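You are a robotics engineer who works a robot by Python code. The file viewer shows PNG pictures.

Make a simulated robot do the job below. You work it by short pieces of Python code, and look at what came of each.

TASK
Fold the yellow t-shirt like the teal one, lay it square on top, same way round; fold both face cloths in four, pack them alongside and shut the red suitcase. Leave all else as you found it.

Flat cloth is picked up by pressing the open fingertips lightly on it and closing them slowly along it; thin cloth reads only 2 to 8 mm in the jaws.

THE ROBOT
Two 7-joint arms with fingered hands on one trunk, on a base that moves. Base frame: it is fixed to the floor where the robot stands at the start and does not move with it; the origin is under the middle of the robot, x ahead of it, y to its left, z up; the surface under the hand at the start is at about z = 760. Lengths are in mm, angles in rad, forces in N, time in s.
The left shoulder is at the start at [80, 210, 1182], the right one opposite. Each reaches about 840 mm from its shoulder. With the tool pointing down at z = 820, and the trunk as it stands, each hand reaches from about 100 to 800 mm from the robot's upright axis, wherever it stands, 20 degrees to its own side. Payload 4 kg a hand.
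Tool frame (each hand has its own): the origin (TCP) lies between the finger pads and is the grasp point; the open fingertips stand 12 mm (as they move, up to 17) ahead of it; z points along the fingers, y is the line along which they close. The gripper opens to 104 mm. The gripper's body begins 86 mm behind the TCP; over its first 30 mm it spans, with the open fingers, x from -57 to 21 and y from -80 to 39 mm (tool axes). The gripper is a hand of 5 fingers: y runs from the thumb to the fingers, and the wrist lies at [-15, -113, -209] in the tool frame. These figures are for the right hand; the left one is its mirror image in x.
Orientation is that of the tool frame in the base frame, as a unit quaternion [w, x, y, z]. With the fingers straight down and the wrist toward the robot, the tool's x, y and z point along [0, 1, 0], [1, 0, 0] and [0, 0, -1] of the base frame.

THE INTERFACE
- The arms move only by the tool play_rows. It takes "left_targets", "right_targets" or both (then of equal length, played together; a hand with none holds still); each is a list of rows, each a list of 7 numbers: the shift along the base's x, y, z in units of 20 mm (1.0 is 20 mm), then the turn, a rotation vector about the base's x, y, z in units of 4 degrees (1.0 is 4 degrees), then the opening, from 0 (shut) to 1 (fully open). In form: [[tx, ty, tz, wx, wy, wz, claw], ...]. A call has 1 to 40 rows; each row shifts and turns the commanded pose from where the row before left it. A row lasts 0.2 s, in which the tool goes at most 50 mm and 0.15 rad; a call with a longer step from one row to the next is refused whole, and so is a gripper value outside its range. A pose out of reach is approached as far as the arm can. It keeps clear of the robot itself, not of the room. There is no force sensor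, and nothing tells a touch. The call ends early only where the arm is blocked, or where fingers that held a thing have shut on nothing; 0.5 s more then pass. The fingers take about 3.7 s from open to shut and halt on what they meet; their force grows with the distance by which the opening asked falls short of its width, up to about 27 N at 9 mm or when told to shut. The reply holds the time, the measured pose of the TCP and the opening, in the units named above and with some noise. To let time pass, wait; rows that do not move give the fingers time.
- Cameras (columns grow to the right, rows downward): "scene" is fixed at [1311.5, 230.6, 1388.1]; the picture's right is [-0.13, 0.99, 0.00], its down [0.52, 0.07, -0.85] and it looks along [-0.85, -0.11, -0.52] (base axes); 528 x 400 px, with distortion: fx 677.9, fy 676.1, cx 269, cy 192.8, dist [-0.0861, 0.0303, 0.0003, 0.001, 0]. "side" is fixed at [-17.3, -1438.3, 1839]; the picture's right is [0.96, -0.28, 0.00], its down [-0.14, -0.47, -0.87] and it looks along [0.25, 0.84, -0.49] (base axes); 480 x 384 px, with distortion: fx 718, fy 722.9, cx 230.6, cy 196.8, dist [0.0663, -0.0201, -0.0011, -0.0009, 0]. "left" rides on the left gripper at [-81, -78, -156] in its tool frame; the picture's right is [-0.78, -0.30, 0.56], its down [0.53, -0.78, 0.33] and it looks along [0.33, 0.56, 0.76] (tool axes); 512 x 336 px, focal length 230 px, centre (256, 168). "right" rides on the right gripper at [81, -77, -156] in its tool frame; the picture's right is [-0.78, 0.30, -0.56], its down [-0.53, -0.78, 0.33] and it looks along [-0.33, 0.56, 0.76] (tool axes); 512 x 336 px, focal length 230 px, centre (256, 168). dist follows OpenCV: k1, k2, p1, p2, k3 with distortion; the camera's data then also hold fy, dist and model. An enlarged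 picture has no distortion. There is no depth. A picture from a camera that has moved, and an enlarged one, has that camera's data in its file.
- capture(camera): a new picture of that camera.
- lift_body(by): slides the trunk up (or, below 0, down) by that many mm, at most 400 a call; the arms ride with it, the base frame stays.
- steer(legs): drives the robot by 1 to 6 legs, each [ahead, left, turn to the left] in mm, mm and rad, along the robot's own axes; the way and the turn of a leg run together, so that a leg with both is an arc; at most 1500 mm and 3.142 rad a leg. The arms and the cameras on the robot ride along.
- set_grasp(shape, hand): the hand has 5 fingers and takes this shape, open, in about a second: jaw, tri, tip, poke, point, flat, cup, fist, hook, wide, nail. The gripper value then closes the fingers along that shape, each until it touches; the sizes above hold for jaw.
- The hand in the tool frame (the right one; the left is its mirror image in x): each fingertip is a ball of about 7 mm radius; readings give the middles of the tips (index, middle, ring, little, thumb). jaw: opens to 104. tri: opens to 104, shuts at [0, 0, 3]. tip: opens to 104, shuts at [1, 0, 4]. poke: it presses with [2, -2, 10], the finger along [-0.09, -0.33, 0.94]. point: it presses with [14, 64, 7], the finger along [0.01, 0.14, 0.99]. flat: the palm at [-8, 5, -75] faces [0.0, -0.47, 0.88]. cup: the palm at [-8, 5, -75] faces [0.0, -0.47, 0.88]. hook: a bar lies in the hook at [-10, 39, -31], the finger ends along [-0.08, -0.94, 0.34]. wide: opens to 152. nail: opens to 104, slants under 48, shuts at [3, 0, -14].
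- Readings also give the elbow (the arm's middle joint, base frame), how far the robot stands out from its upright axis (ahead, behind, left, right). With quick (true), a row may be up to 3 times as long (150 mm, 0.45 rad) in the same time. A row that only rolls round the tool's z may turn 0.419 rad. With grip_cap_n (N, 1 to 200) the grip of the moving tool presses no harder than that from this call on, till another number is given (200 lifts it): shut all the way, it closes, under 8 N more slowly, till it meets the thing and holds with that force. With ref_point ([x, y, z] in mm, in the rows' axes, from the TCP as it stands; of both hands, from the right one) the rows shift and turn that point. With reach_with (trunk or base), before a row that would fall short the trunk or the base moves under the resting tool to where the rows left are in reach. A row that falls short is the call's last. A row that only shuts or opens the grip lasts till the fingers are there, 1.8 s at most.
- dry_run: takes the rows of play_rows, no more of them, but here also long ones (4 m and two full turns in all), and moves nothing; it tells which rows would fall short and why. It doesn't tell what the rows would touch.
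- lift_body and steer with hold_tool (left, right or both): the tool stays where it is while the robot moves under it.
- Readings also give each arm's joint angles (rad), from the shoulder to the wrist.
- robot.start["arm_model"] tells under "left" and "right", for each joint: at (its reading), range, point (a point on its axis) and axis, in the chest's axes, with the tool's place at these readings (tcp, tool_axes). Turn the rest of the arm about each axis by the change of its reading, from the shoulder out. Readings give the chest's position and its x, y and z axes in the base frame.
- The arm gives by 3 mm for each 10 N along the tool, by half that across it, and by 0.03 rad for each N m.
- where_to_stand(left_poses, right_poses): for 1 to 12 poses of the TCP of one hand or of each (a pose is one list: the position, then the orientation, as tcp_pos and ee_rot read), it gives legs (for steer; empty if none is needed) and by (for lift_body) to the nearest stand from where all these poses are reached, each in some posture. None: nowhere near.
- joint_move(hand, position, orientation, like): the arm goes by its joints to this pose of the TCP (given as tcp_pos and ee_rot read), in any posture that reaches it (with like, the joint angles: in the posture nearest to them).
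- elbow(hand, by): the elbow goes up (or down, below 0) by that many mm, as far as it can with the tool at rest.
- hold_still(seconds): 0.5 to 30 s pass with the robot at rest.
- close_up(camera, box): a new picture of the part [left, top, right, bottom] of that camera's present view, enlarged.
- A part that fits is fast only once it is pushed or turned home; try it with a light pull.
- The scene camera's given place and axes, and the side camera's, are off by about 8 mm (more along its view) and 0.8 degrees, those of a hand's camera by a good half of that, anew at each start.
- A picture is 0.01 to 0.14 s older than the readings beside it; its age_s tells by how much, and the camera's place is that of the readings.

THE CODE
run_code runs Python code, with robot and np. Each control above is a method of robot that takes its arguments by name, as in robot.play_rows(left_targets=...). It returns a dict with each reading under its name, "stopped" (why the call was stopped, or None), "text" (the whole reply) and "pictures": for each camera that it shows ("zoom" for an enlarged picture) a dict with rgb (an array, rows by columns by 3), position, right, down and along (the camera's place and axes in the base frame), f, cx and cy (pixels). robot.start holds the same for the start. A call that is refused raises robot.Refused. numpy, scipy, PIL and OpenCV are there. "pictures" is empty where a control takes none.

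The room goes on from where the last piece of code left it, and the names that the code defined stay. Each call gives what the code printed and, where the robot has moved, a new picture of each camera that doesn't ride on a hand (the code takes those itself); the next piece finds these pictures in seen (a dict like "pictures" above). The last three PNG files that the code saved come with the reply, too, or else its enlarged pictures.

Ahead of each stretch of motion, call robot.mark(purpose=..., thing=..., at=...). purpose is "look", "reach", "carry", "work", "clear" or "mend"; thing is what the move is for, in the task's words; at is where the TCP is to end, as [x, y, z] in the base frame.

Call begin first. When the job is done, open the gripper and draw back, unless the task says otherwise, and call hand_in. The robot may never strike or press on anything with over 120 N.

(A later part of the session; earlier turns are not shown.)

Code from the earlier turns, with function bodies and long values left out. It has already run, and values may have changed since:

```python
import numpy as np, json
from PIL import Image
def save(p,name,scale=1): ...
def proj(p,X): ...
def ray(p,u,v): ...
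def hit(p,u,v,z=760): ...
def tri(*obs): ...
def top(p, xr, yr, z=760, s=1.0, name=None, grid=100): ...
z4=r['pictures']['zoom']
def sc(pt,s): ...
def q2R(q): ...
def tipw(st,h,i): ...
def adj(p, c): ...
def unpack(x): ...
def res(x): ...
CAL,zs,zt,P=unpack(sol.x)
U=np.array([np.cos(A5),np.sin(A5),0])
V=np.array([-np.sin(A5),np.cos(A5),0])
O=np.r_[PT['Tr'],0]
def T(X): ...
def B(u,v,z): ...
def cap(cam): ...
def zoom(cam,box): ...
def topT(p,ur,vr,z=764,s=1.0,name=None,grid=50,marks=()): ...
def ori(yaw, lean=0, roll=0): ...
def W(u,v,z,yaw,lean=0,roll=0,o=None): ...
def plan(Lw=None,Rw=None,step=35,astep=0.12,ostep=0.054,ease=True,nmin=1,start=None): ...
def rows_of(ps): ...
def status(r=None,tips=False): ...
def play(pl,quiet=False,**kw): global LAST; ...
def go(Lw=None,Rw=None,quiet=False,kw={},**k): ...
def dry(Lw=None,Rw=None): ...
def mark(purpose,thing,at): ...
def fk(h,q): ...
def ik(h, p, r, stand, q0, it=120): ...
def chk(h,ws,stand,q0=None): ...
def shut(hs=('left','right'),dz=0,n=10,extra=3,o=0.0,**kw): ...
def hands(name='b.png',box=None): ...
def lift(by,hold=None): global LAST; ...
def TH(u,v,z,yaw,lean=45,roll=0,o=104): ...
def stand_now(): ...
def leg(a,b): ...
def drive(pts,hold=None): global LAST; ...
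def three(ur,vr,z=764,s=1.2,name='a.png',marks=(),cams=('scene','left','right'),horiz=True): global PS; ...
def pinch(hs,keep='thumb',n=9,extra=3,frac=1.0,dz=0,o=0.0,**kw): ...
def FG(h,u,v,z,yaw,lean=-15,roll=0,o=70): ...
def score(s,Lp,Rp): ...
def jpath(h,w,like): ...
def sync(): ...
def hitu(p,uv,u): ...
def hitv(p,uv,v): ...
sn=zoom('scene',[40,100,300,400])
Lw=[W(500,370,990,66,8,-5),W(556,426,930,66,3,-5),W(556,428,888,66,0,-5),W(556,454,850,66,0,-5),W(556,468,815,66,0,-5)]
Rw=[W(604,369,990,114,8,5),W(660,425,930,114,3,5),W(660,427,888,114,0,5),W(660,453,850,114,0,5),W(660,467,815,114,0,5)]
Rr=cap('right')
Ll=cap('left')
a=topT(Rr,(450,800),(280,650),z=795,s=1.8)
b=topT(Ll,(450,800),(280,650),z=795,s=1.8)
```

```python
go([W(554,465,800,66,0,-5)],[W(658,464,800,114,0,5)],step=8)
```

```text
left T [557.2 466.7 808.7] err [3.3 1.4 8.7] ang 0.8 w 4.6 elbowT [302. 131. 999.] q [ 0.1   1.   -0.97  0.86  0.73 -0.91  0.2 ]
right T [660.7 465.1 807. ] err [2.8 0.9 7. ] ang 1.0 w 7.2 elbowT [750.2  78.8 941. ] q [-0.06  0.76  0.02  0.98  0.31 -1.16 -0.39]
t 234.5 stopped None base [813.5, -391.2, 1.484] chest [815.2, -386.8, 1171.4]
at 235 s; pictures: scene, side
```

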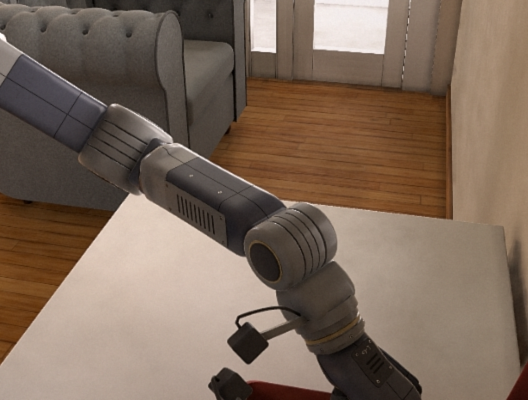

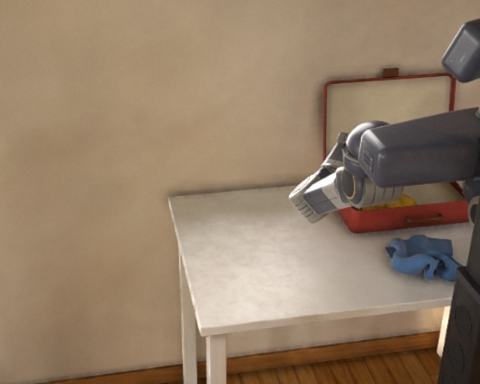

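```python
mark('work','yellow t-shirt (spread it on the teal one)',B(555,495,806))
go([W(554,465,805.5,66,0,-5,o=8),W(555,494,804.5,70,0,-5,o=64)],[W(658,464,804.5,114,0,5,o=8),W(658,493,803.5,110,0,5,o=64)],step=4,ostep=0.04,ease=False)
def two(ur,vr,z,s=1.8,gain=1.5):
    global Ll,Rr
    Rr=cap('right');Ll=cap('left')
    g=lambda im:np.clip(im.astype(float)*gain,0,255).astype(np.uint8)
    Image.fromarray(g(np.vstack([Ll['rgb'],Rr['rgb']]))).resize((896,1176),Image.LANCZOS).save('b.png')
    Image.fromarray(g(np.hstack([topT(Ll,ur,vr,z=z,s=s),topT(Rr,ur,vr,z=z,s=s)]))).save('a.png')
two((450,800),(280,650),797)
```

```text
left T [557.2 494.5 806.5] err [2.3 0.3 2. ] ang 0.3 w 64.8 elbowT [ 323.8  144.9 1016. ] q [ 0.01  1.07 -0.93  0.68  0.74 -0.88  0.22]
right T [659.8 493.  804.5] err [ 1.8 -0.1  1. ] ang 0.1 w 64.0 elbowT [746.4  99.6 960. ] q [-0.07  0.86  0.02  0.83  0.26 -1.09 -0.32]
t 239.8 stopped None base [813.5, -391.3, 1.484] chest [815.4, -385.0, 1171.1]
at 240 s; pictures: scene, side, b.png, a.png
```

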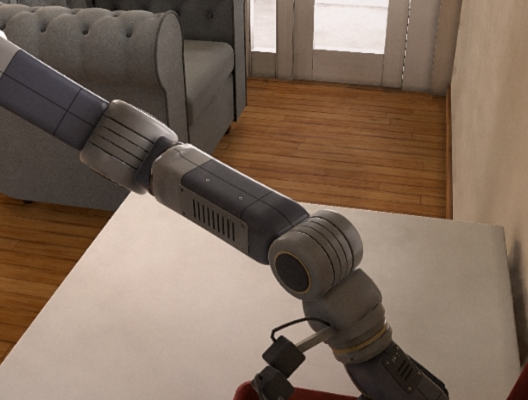

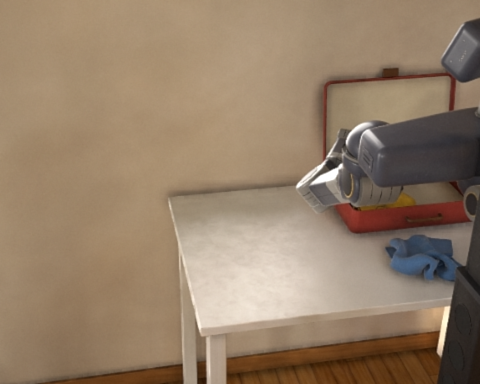

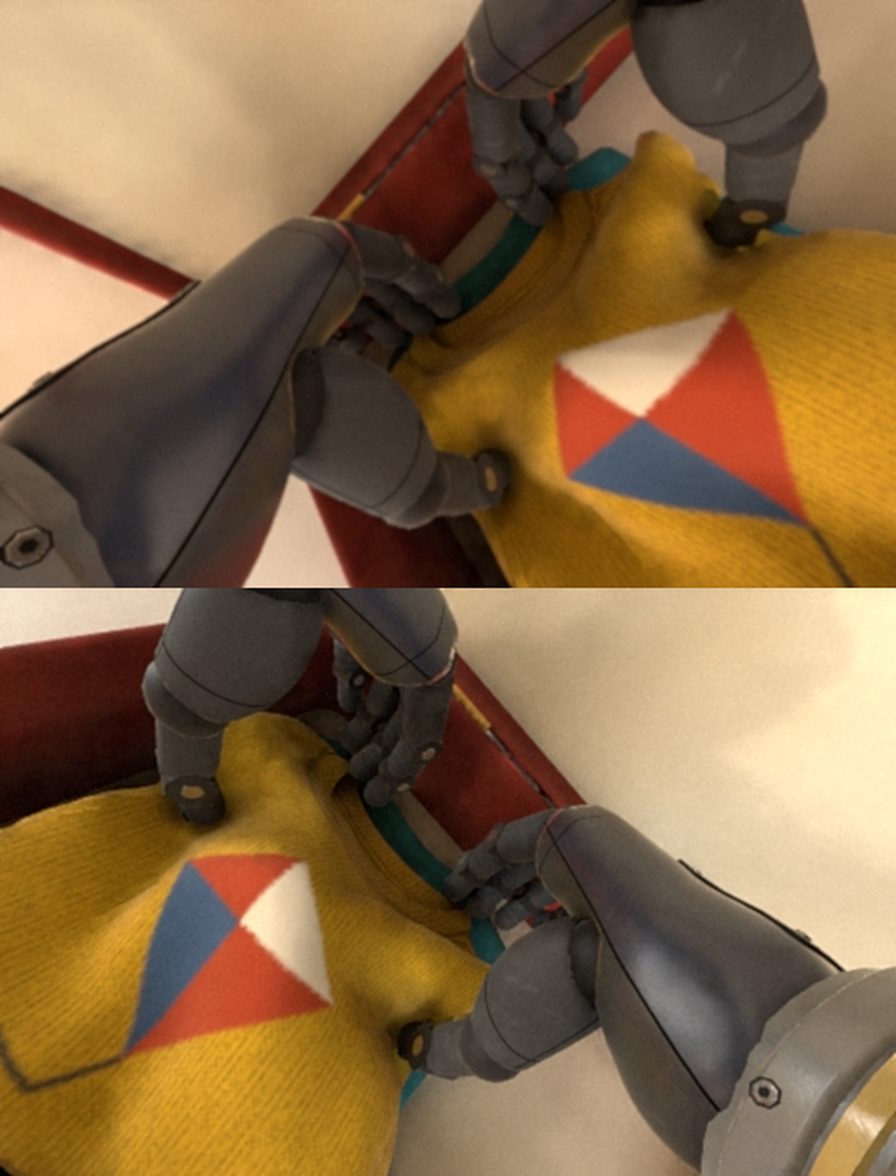

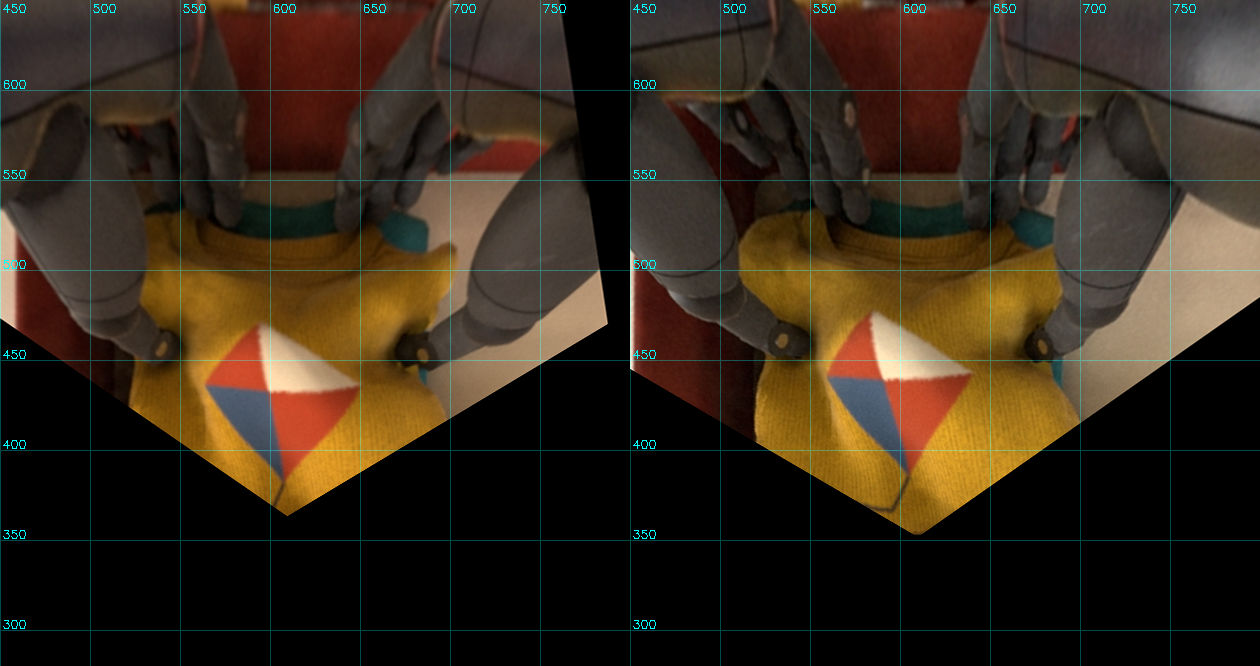

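```python
mark('clear','yellow t-shirt',B(545,470,900))
go([W(553,490,850,72,0,-5,o=64),W(535,470,905,80,0,-3,o=50)],[W(660,489,850,108,0,5,o=64),W(680,470,905,100,0,3,o=50)],step=25)
two((450,800),(280,650),797)
```

```text
left T [536.4 470.8 906.3] err [1.5 0.7 1.3] ang 0.1 w 49.6 elbowT [ 292.2  150.2 1033. ] q [ 0.12  1.13 -0.96  1.05  0.58 -1.23  0.56]
right T [681.6 470.6 905.7] err [1.7 0.5 0.7] ang 0.4 w 49.8 elbowT [746.2 101.6 962. ] q [-0.07  0.87  0.    1.18  0.11 -1.4  -0.07]
t 242.2 stopped None base [813.5, -391.3, 1.484] chest [815.2, -384.4, 1170.9]
at 242 s; pictures: scene, side, b.png, a.png
```

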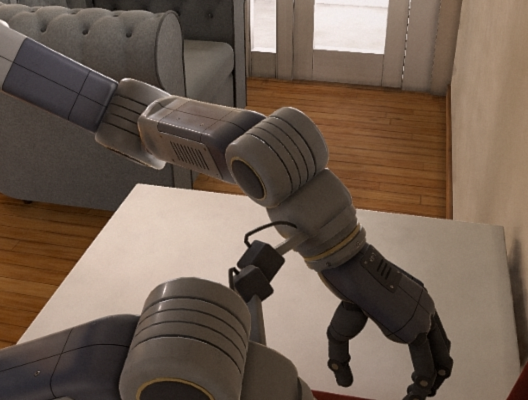

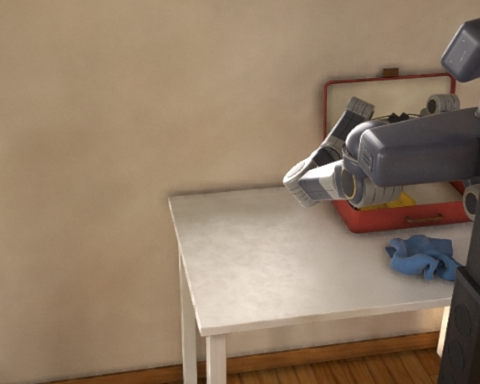

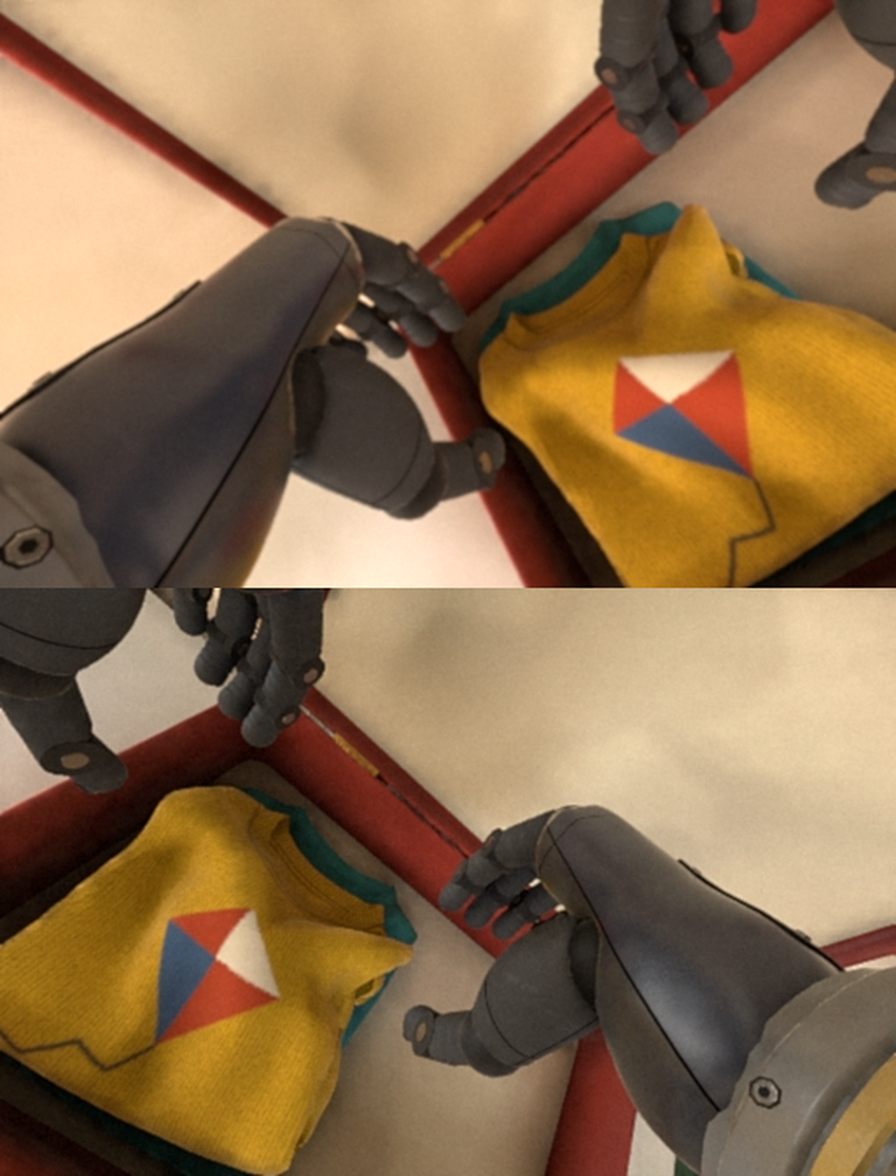

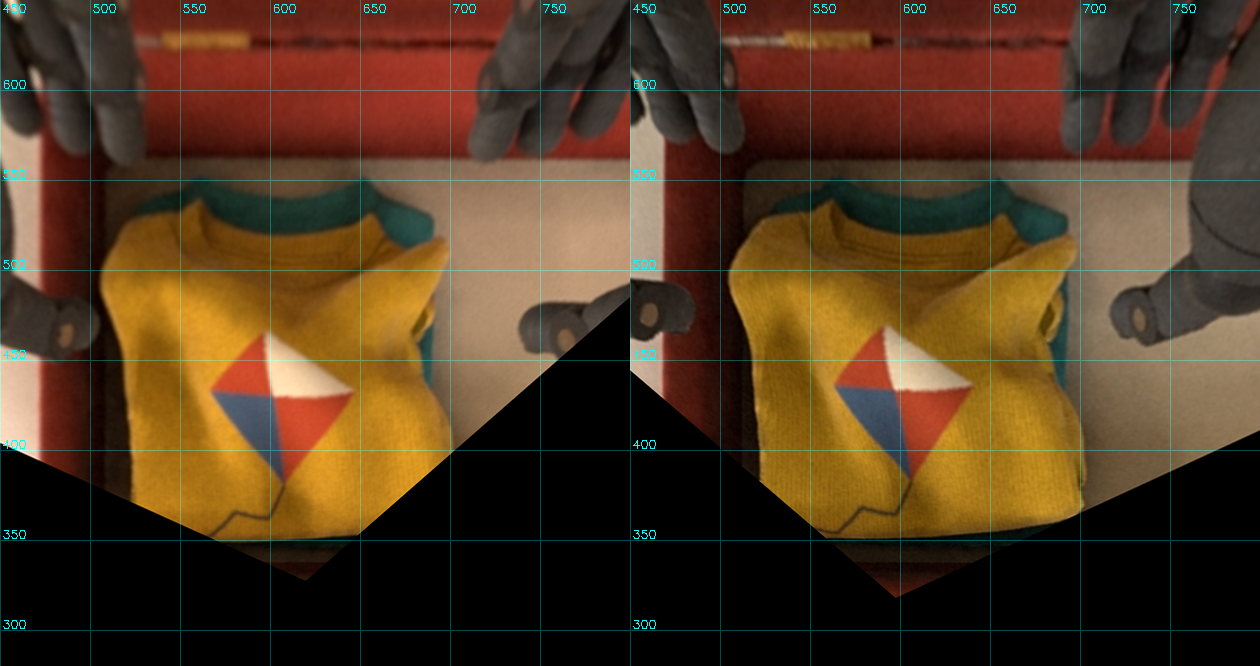

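```python
zl=zoom('left',[260,100,460,260]);zr=zoom('right',[60,100,260,260])
g=lambda im:np.clip(im.astype(float)*1.6,0,255).astype(np.uint8)
Image.fromarray(g(np.vstack([zl['rgb'],zr['rgb']]))).resize((1024,1344),Image.LANCZOS).save('b.png')
save(zoom('side',[350,170,430,225]),'a.png',2)
```

```text
at 242 s; pictures: b.png, a.png
```

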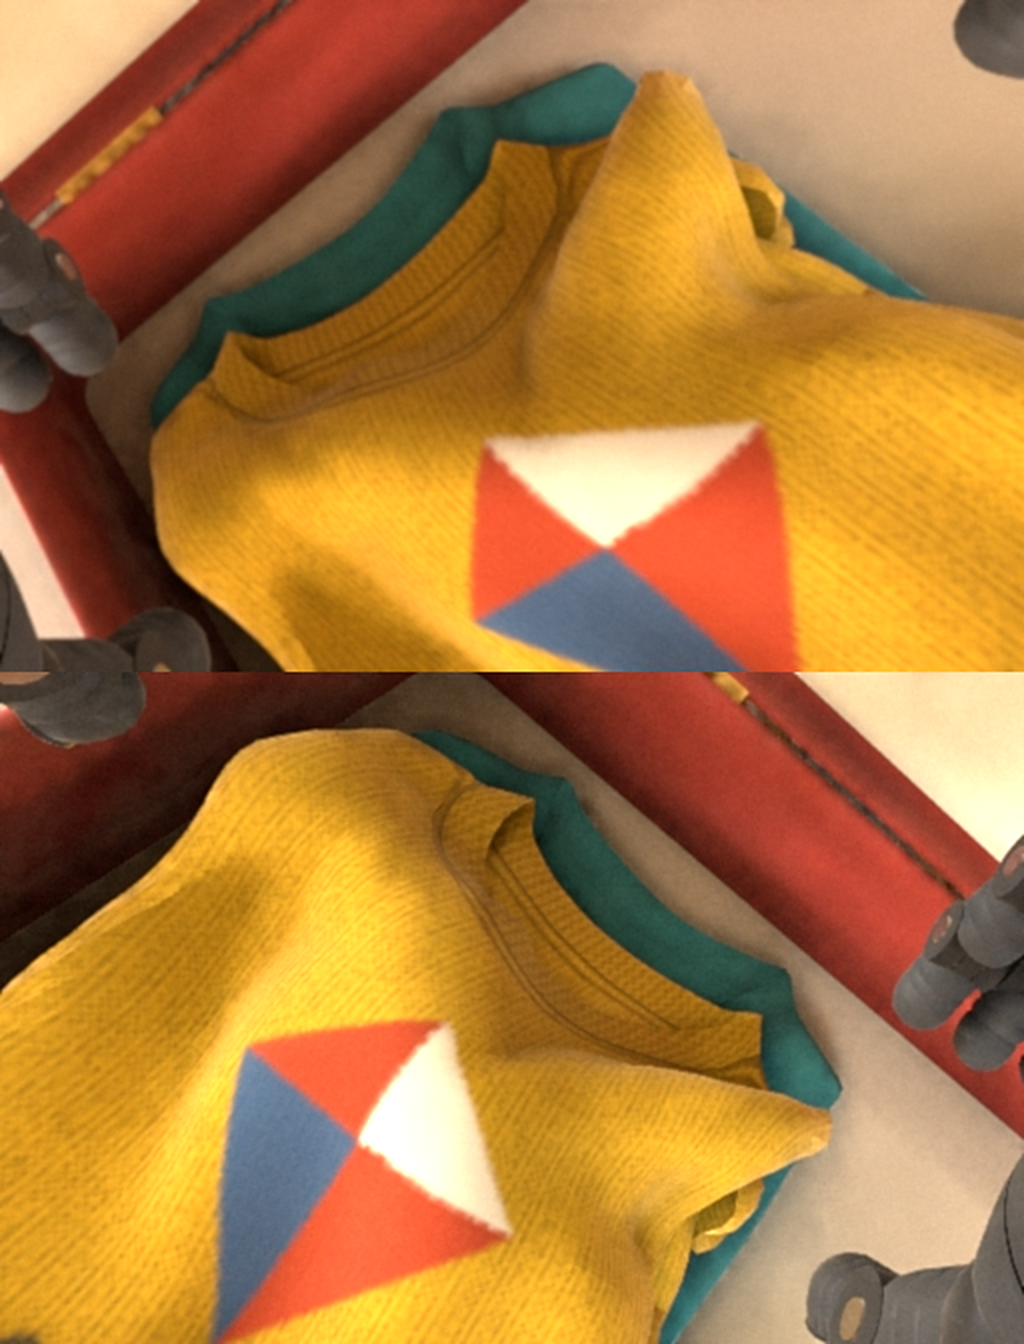

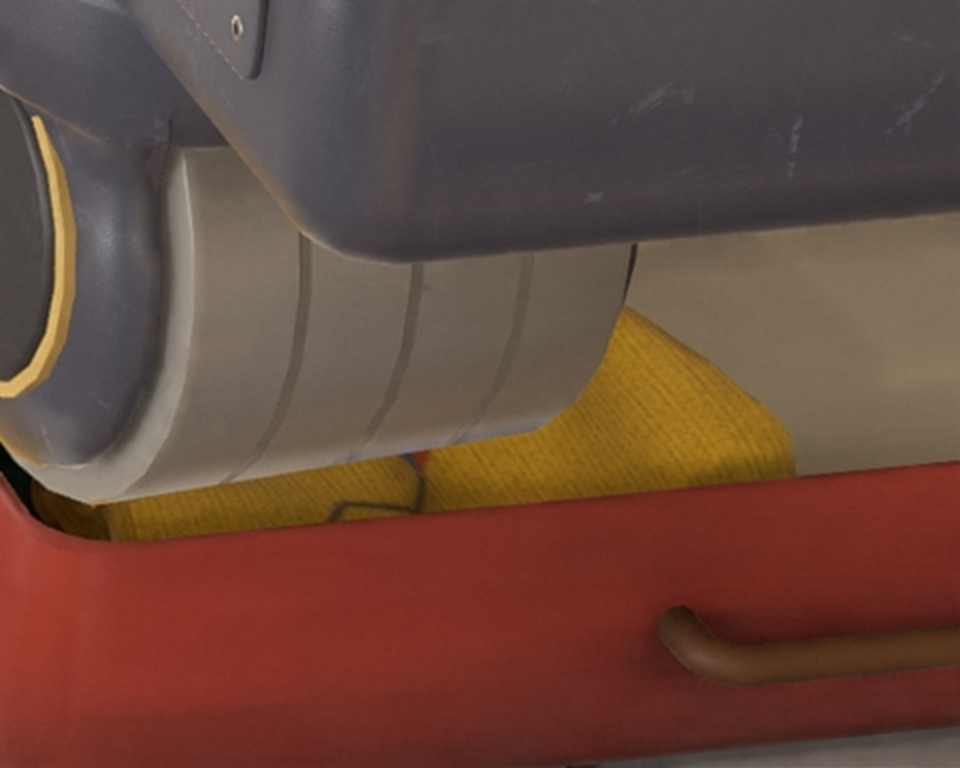

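```python
mark('work','yellow t-shirt (smooth the shoulders)',B(660,495,804))
go([W(553,490,845,70,-3,-5,o=54),W(554,487,803,70,-3,-5,o=54)],[W(659,487,845,110,-3,5,o=54),W(658,483,802,110,-3,5,o=54)],step=18)
two((450,800),(280,650),797)
```

```text
left T [556.2 487.5 805. ] err [2.2 0.3 2. ] ang 0.3 w 52.8 elbowT [ 329.7  146.4 1018. ] q [-0.01  1.08 -0.91  0.66  0.73 -0.93  0.22]
right T [659.2 483.3 803.4] err [1.2 0.2 1.4] ang 0.2 w 52.4 elbowT [745.3 100.5 961. ] q [-0.08  0.86  0.01  0.83  0.24 -1.14 -0.29]
t 244.5 stopped None base [813.5, -391.3, 1.484] chest [815.4, -384.6, 1171.0]
at 244 s; pictures: scene, side, b.png, a.png
```

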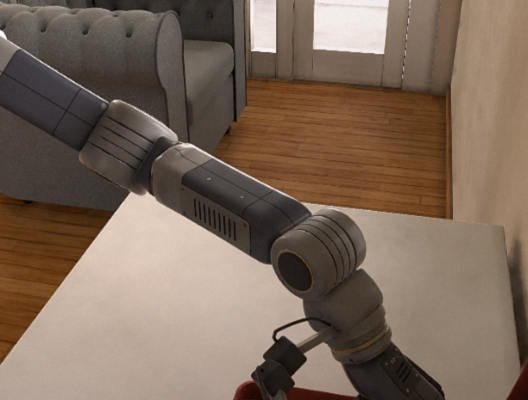

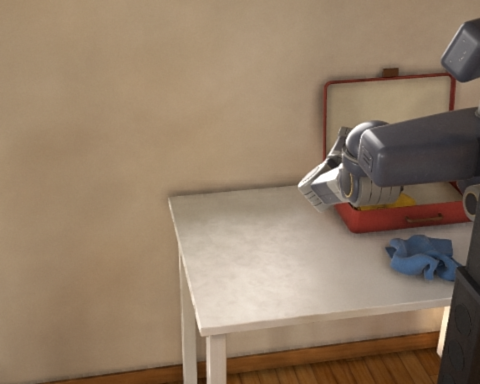

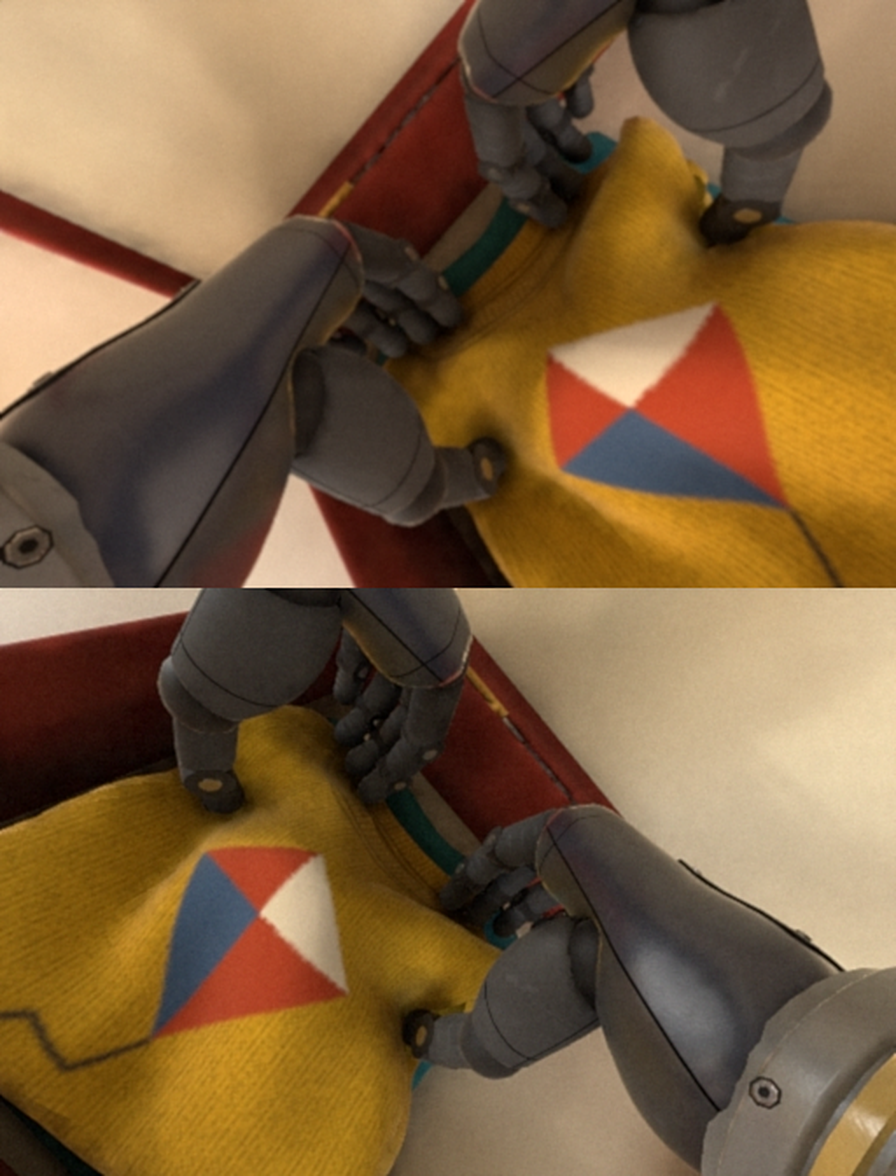

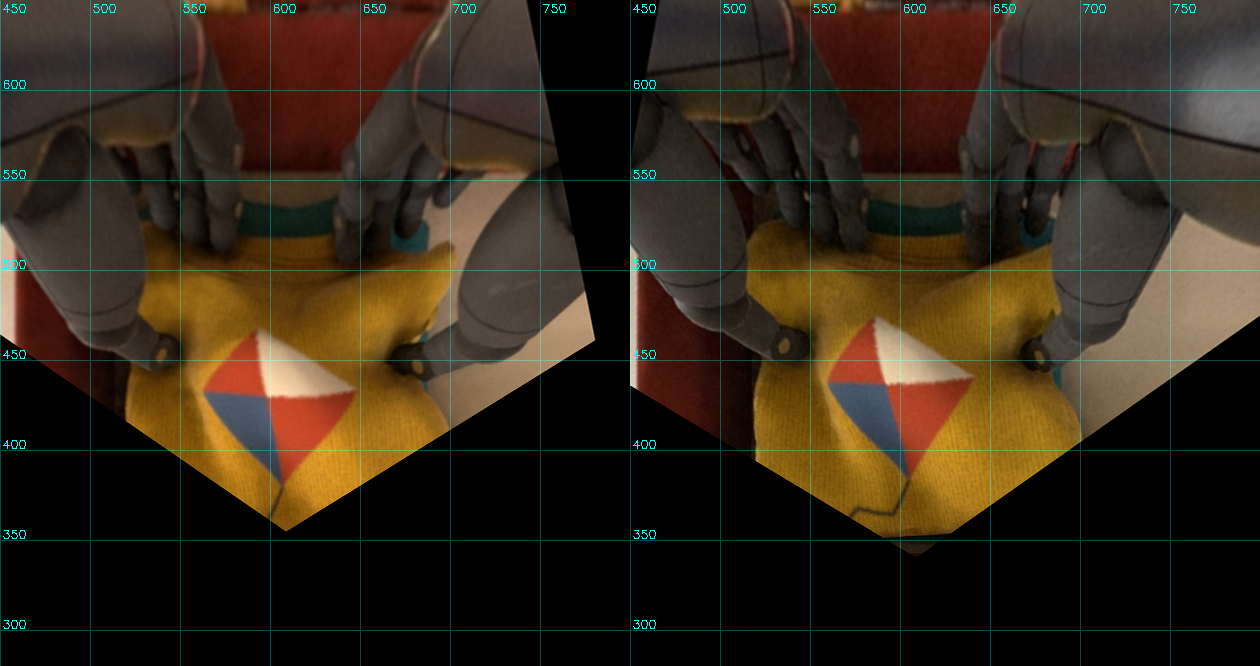

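```python
go([W(554,487,800,70,-4,-5,o=54)],[W(658,483,798.5,110,-4,5,o=54)],step=4)
go([W(555,499,799.5,72,-4,-5,o=78)],[W(660,497,798,108,-4,5,o=82)],step=2.2,ostep=0.04,ease=False,nmin=7)
go([W(553,495,850,74,0,-5,o=78),W(535,470,905,80,0,-3,o=60)],[W(662,493,850,106,0,5,o=80),W(680,470,905,100,0,3,o=60)],step=25,quiet=True)
two((450,800),(280,650),797)
```

```text
left T [555.9 487.8 803.4] err [2.  0.6 3.4] ang 0.4 w 53.8 elbowT [ 333.5  148.8 1022. ] q [-0.03  1.09 -0.9   0.62  0.74 -0.94  0.2 ]
right T [659.5 484.  802.1] err [1.5 0.8 3.6] ang 0.3 w 52.8 elbowT [745.  103.5 964. ] q [-0.08  0.88  0.01  0.81  0.24 -1.14 -0.29]
t 245.2 stopped None base [813.5, -391.3, 1.484] chest [815.2, -385.3, 1171.2]
left T [557.5 498.4 803. ] err [ 2.4 -0.8  3.5] ang 0.1 w 80.0 elbowT [ 345.2  152.8 1030. ] q [-0.07  1.12 -0.88  0.53  0.75 -0.9   0.2 ]
right T [661.6 497.7 802.7] err [1.6 0.6 4.7] ang 0.7 w 83.4 elbowT [744.2 113.3 974. ] q [-0.08  0.92  0.01  0.72  0.22 -1.09 -0.27]
t 247.2 stopped None base [813.5, -391.3, 1.484] chest [815.0, -386.7, 1171.1]
at 250 s; pictures: scene, side, b.png, a.png
```

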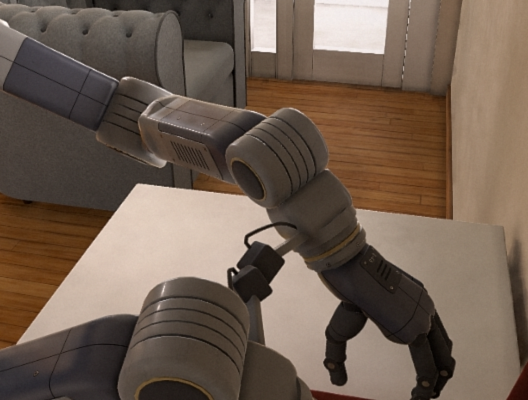

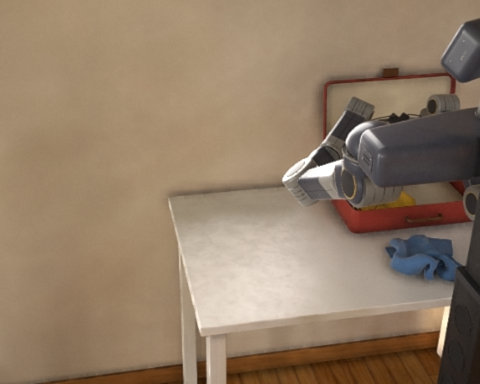

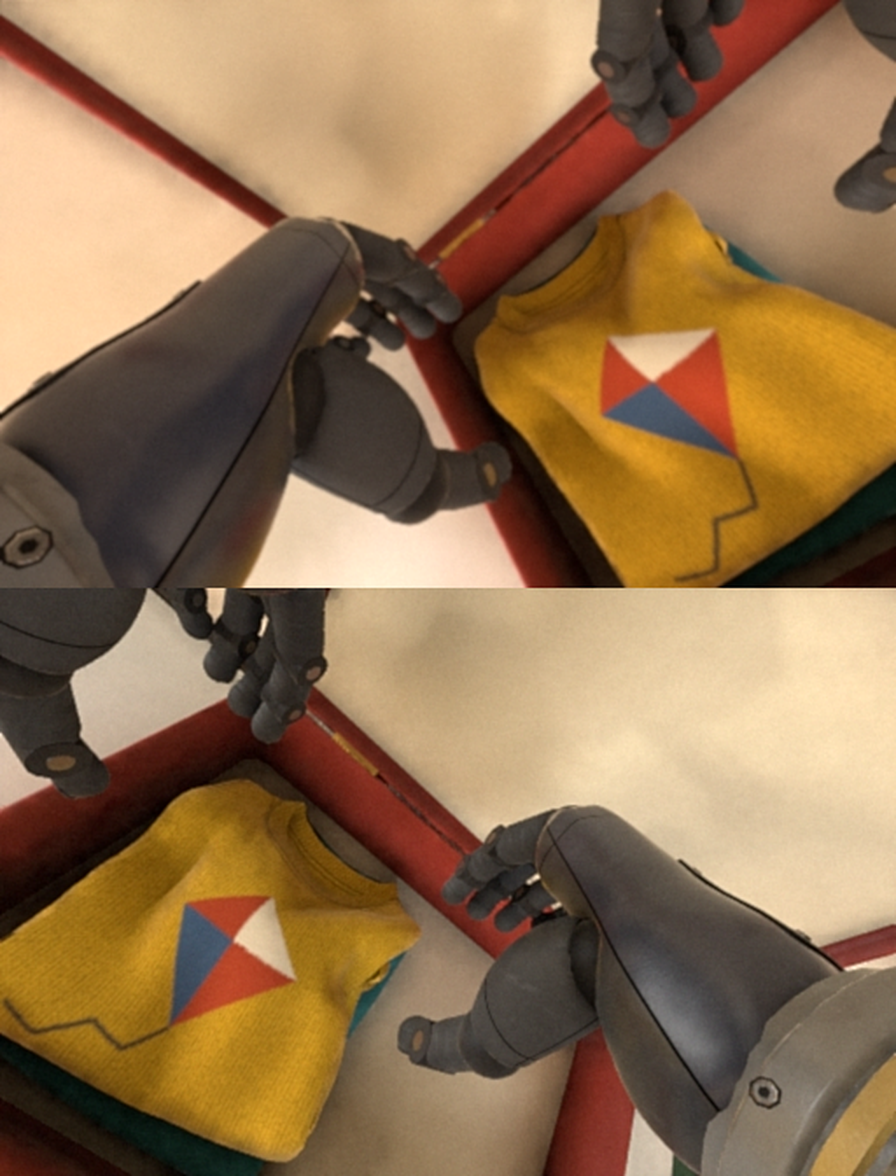

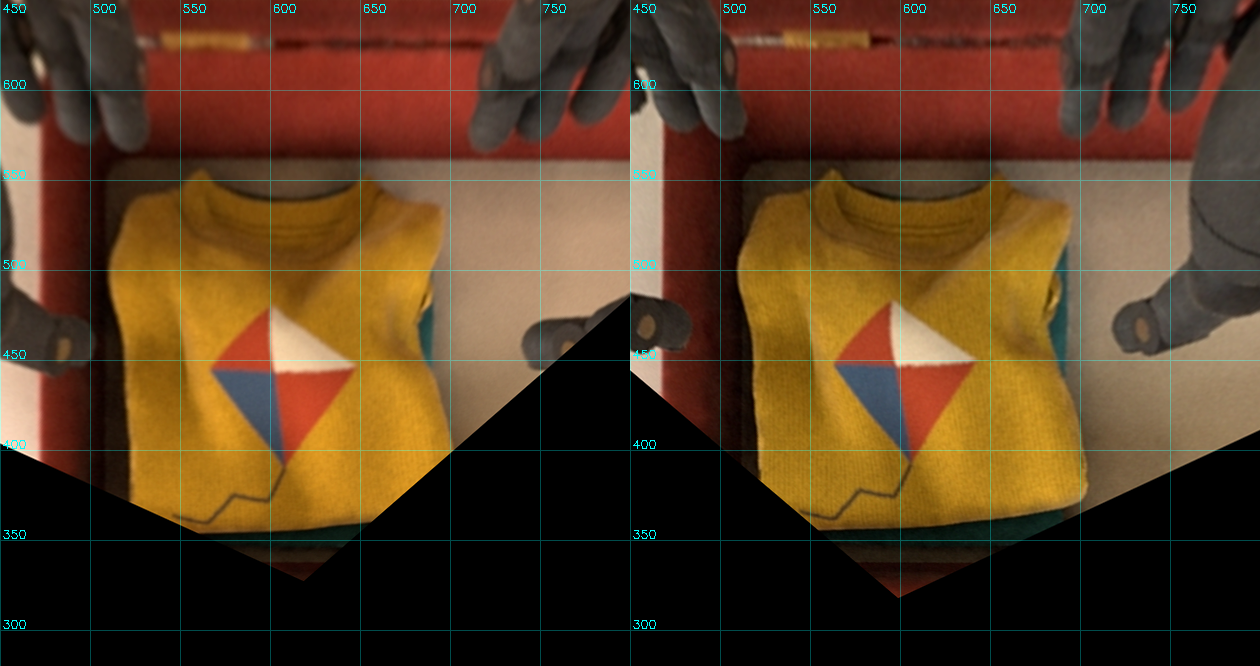

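```python
mark('reach','blue face cloth',B(730,110,920))
go([W(515,130,920,80,0,0,o=44)],[W(735,130,920,100,0,0,o=44)],step=40)
two((480,960),(-30,330),775,s=1.5,gain=1.2)
save(zoom('side',[380,215,480,295]),'c.png',2)
```

```text
left T [516.2 130.5 920.4] err [1.3 0.4 0.4] ang 0.3 w 43.6 elbowT [240.2  79.4 962. ] q [ 0.39  0.81 -1.48  2.34  0.28 -2.01  1.22]
right T [736.  137.1 920.5] err [1.6 7.  0.5] ang 0.5 w 44.2 elbowT [ 760.  -125.1  871. ] q [ 0.02  0.03  0.04  2.52  0.16 -1.91 -0.14]
t 252.3 stopped None base [813.5, -391.3, 1.484] chest [815.1, -386.2, 1170.7]
at 252 s; pictures: scene, side, b.png, a.png, c.png
```

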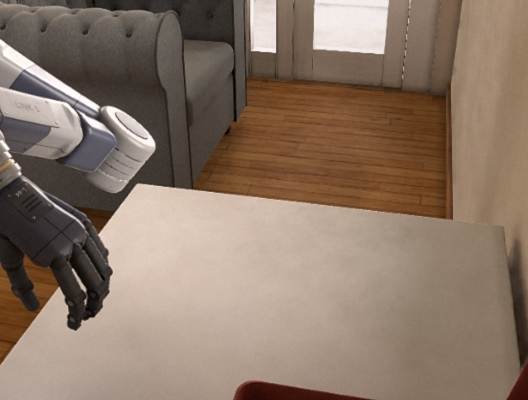

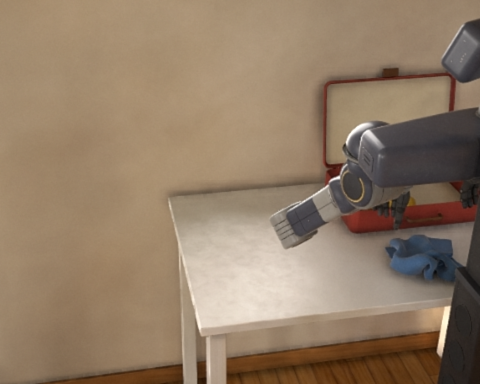

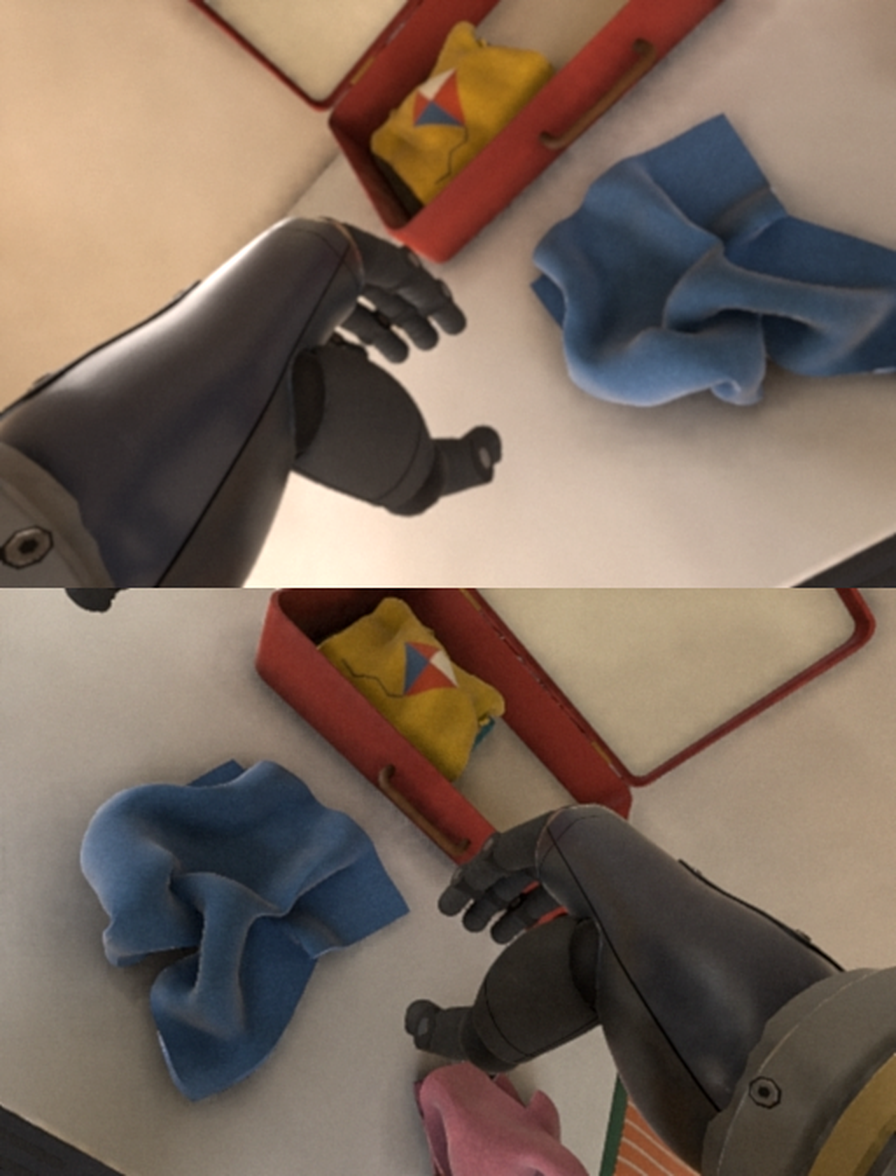

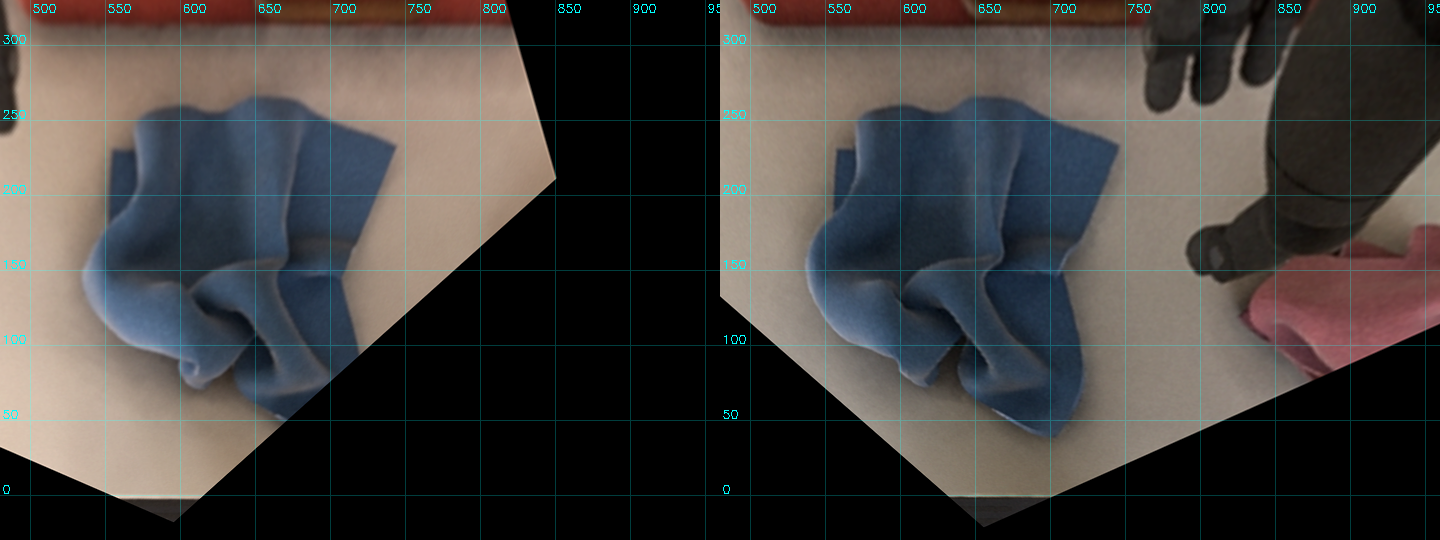

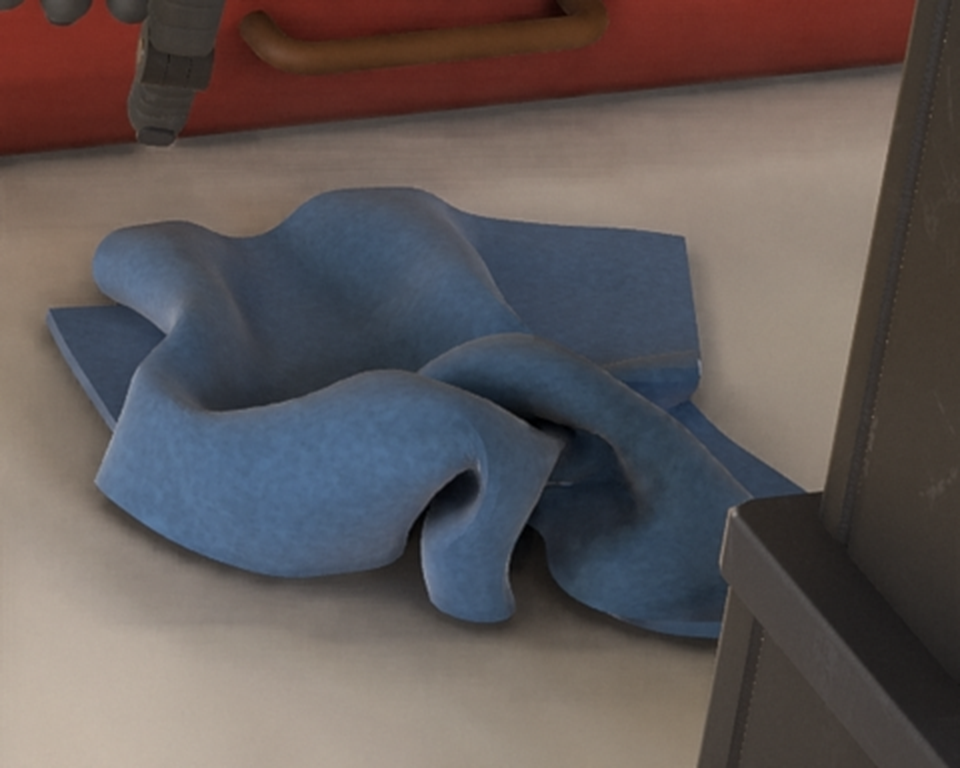

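```python
zr=zoom('right',[30,80,260,310]);zl=zoom('left',[300,50,512,240])
save(zr,'a.png',2);save(zl,'b.png',2)
topT(zr,(520,780),(10,290),z=766,s=3.5,name='c.png',grid=25)
zp=zoom('left',[220,0,300,80]) if False else None
# pink top from the earlier pictures
X,e=tri((adj(z4,CAL['right']),*sc((765,135),2)),(Rr,*sc((560,1160-588),1.75)));print(T(X),e)
for z in(820,850,880):print(T(hit(adj(z4,CAL['right']),*sc((765,130),2),z)))
```

```text
[914.6 119.5 849. ] [np.float64(1.7473564074540706), np.float64(1.7473564074541543)]
[1009.7  112.5  820. ]
[919.4 122.2 850. ]
[829.2 131.9 880. ]
at 252 s; pictures: a.png, b.png, c.png
```

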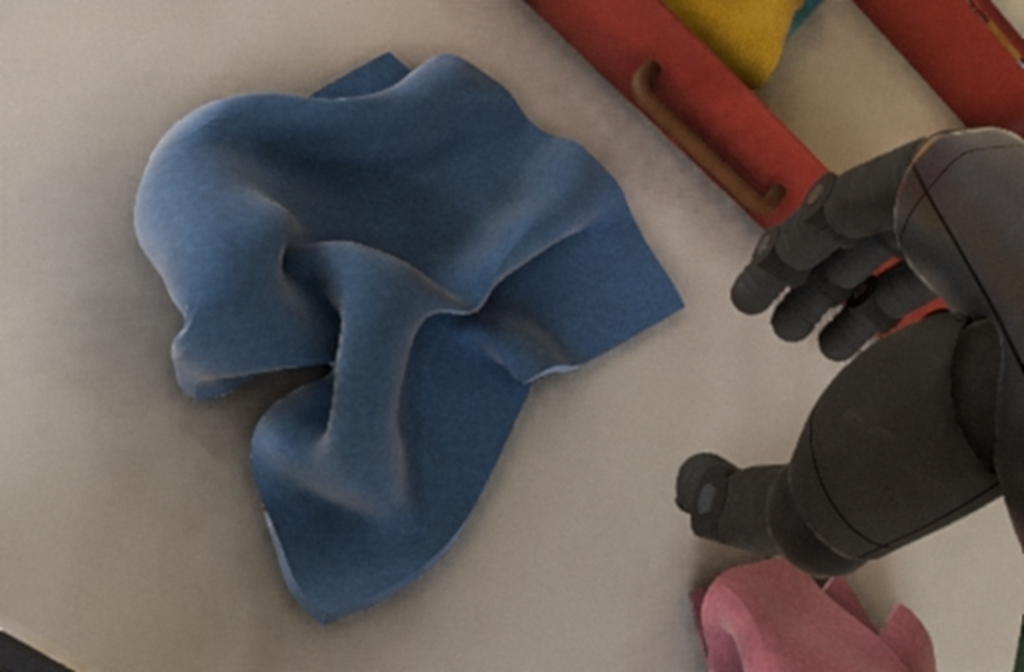

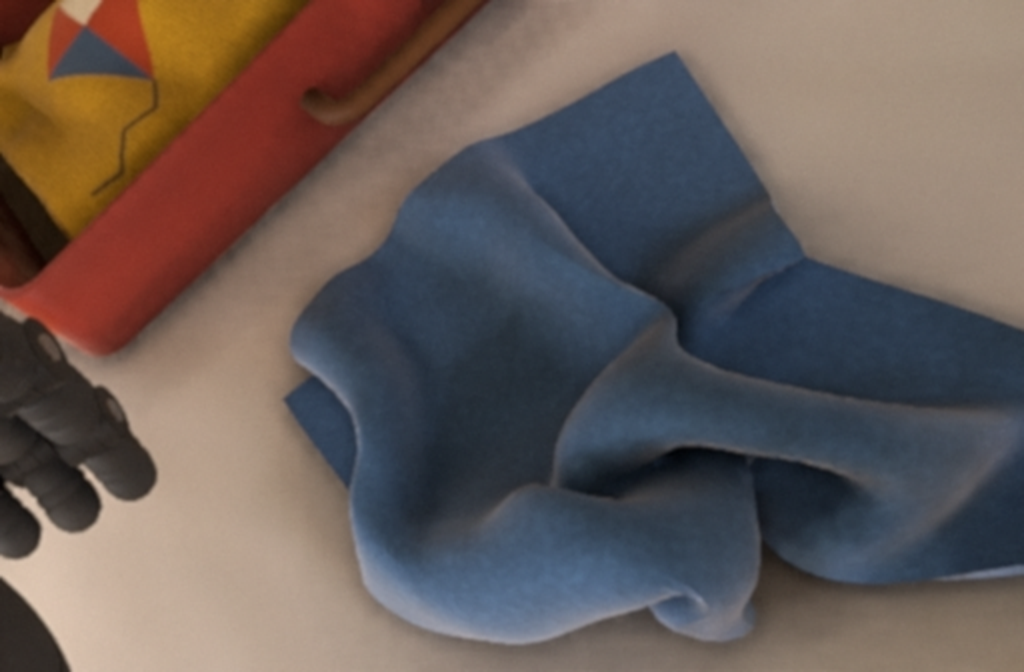

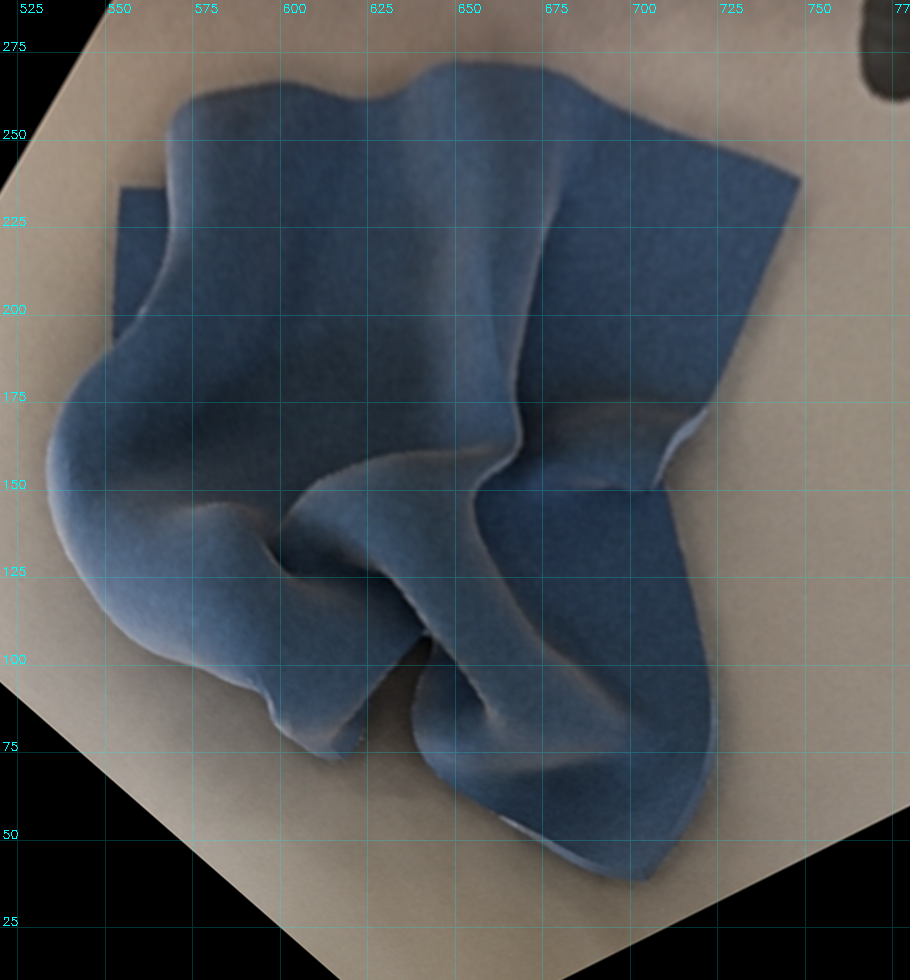

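```python
sync()
r=drive([(460,-275,90)],hold='both');sync()
Lw=[W(600,75,880,20,0,o=36),W(687,67,815,-25,0,o=34)];Rw=[W(730,200,880,135,0,o=36),W(714,229,815,158,0,o=34)]
r=dry(Lw+[W(687,67,772,-25),W(670,60,900,-15),W(600,60,1050,0,10),W(400,60,1050,0,10),W(280,60,920,0),W(375,60,790,0)],Rw+[W(714,229,772,158),W(690,245,900,165),W(600,285,1050,175,10),W(400,285,1050,175,10),W(280,285,920,175),W(375,285,790,178)])
```

```text
[[-78.98  89.92  -0.  ]]
stand [ 463.2 -270.1   90. ]
left T [517.1 132.2 921. ] err [1.5 2.1 1.3] ang 0.2 w 43.6 elbowT [218.8  49.4 991. ] q [ 0.06  0.95 -1.24  1.9   0.36 -1.86  1.19]
right T [736.  138.3 920.3] err [0.6 1.7 0.5] ang 0.0 w 44.2 elbowT [ 684.9 -115.6  880. ] q [ 0.24  0.32  0.21  2.18  0.32 -1.94 -0.42]
t 255.5 stopped None base [720.7, -457.6, 1.483] chest [719.1, -455.2, 1170.1]
left hand would fall short: row 4 (row 4: the arm would meet the other arm; short by 51.0 mm and 0.07 rad; another posture of the arm reaches the last pose; with reach_with the robot looks for a place from which the rows are in reach)
left fingertips at the last pose, as now bent (base frame): [[689.0, -129.0, 787.0], [691.0, -112.0, 787.0], [693.0, -95.0, 790.0], [696.0, -81.0, 802.0], [631.0, -118.0, 788.0]]
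right fingertips at the last pose, as now bent (base frame): [[651.0, 101.0, 787.0], [654.0, 118.0, 787.0], [654.0, 134.0, 791.0], [654.0, 150.0, 803.0], [711.0, 100.0, 788.0]]
at 256 s; pictures: scene, side
```

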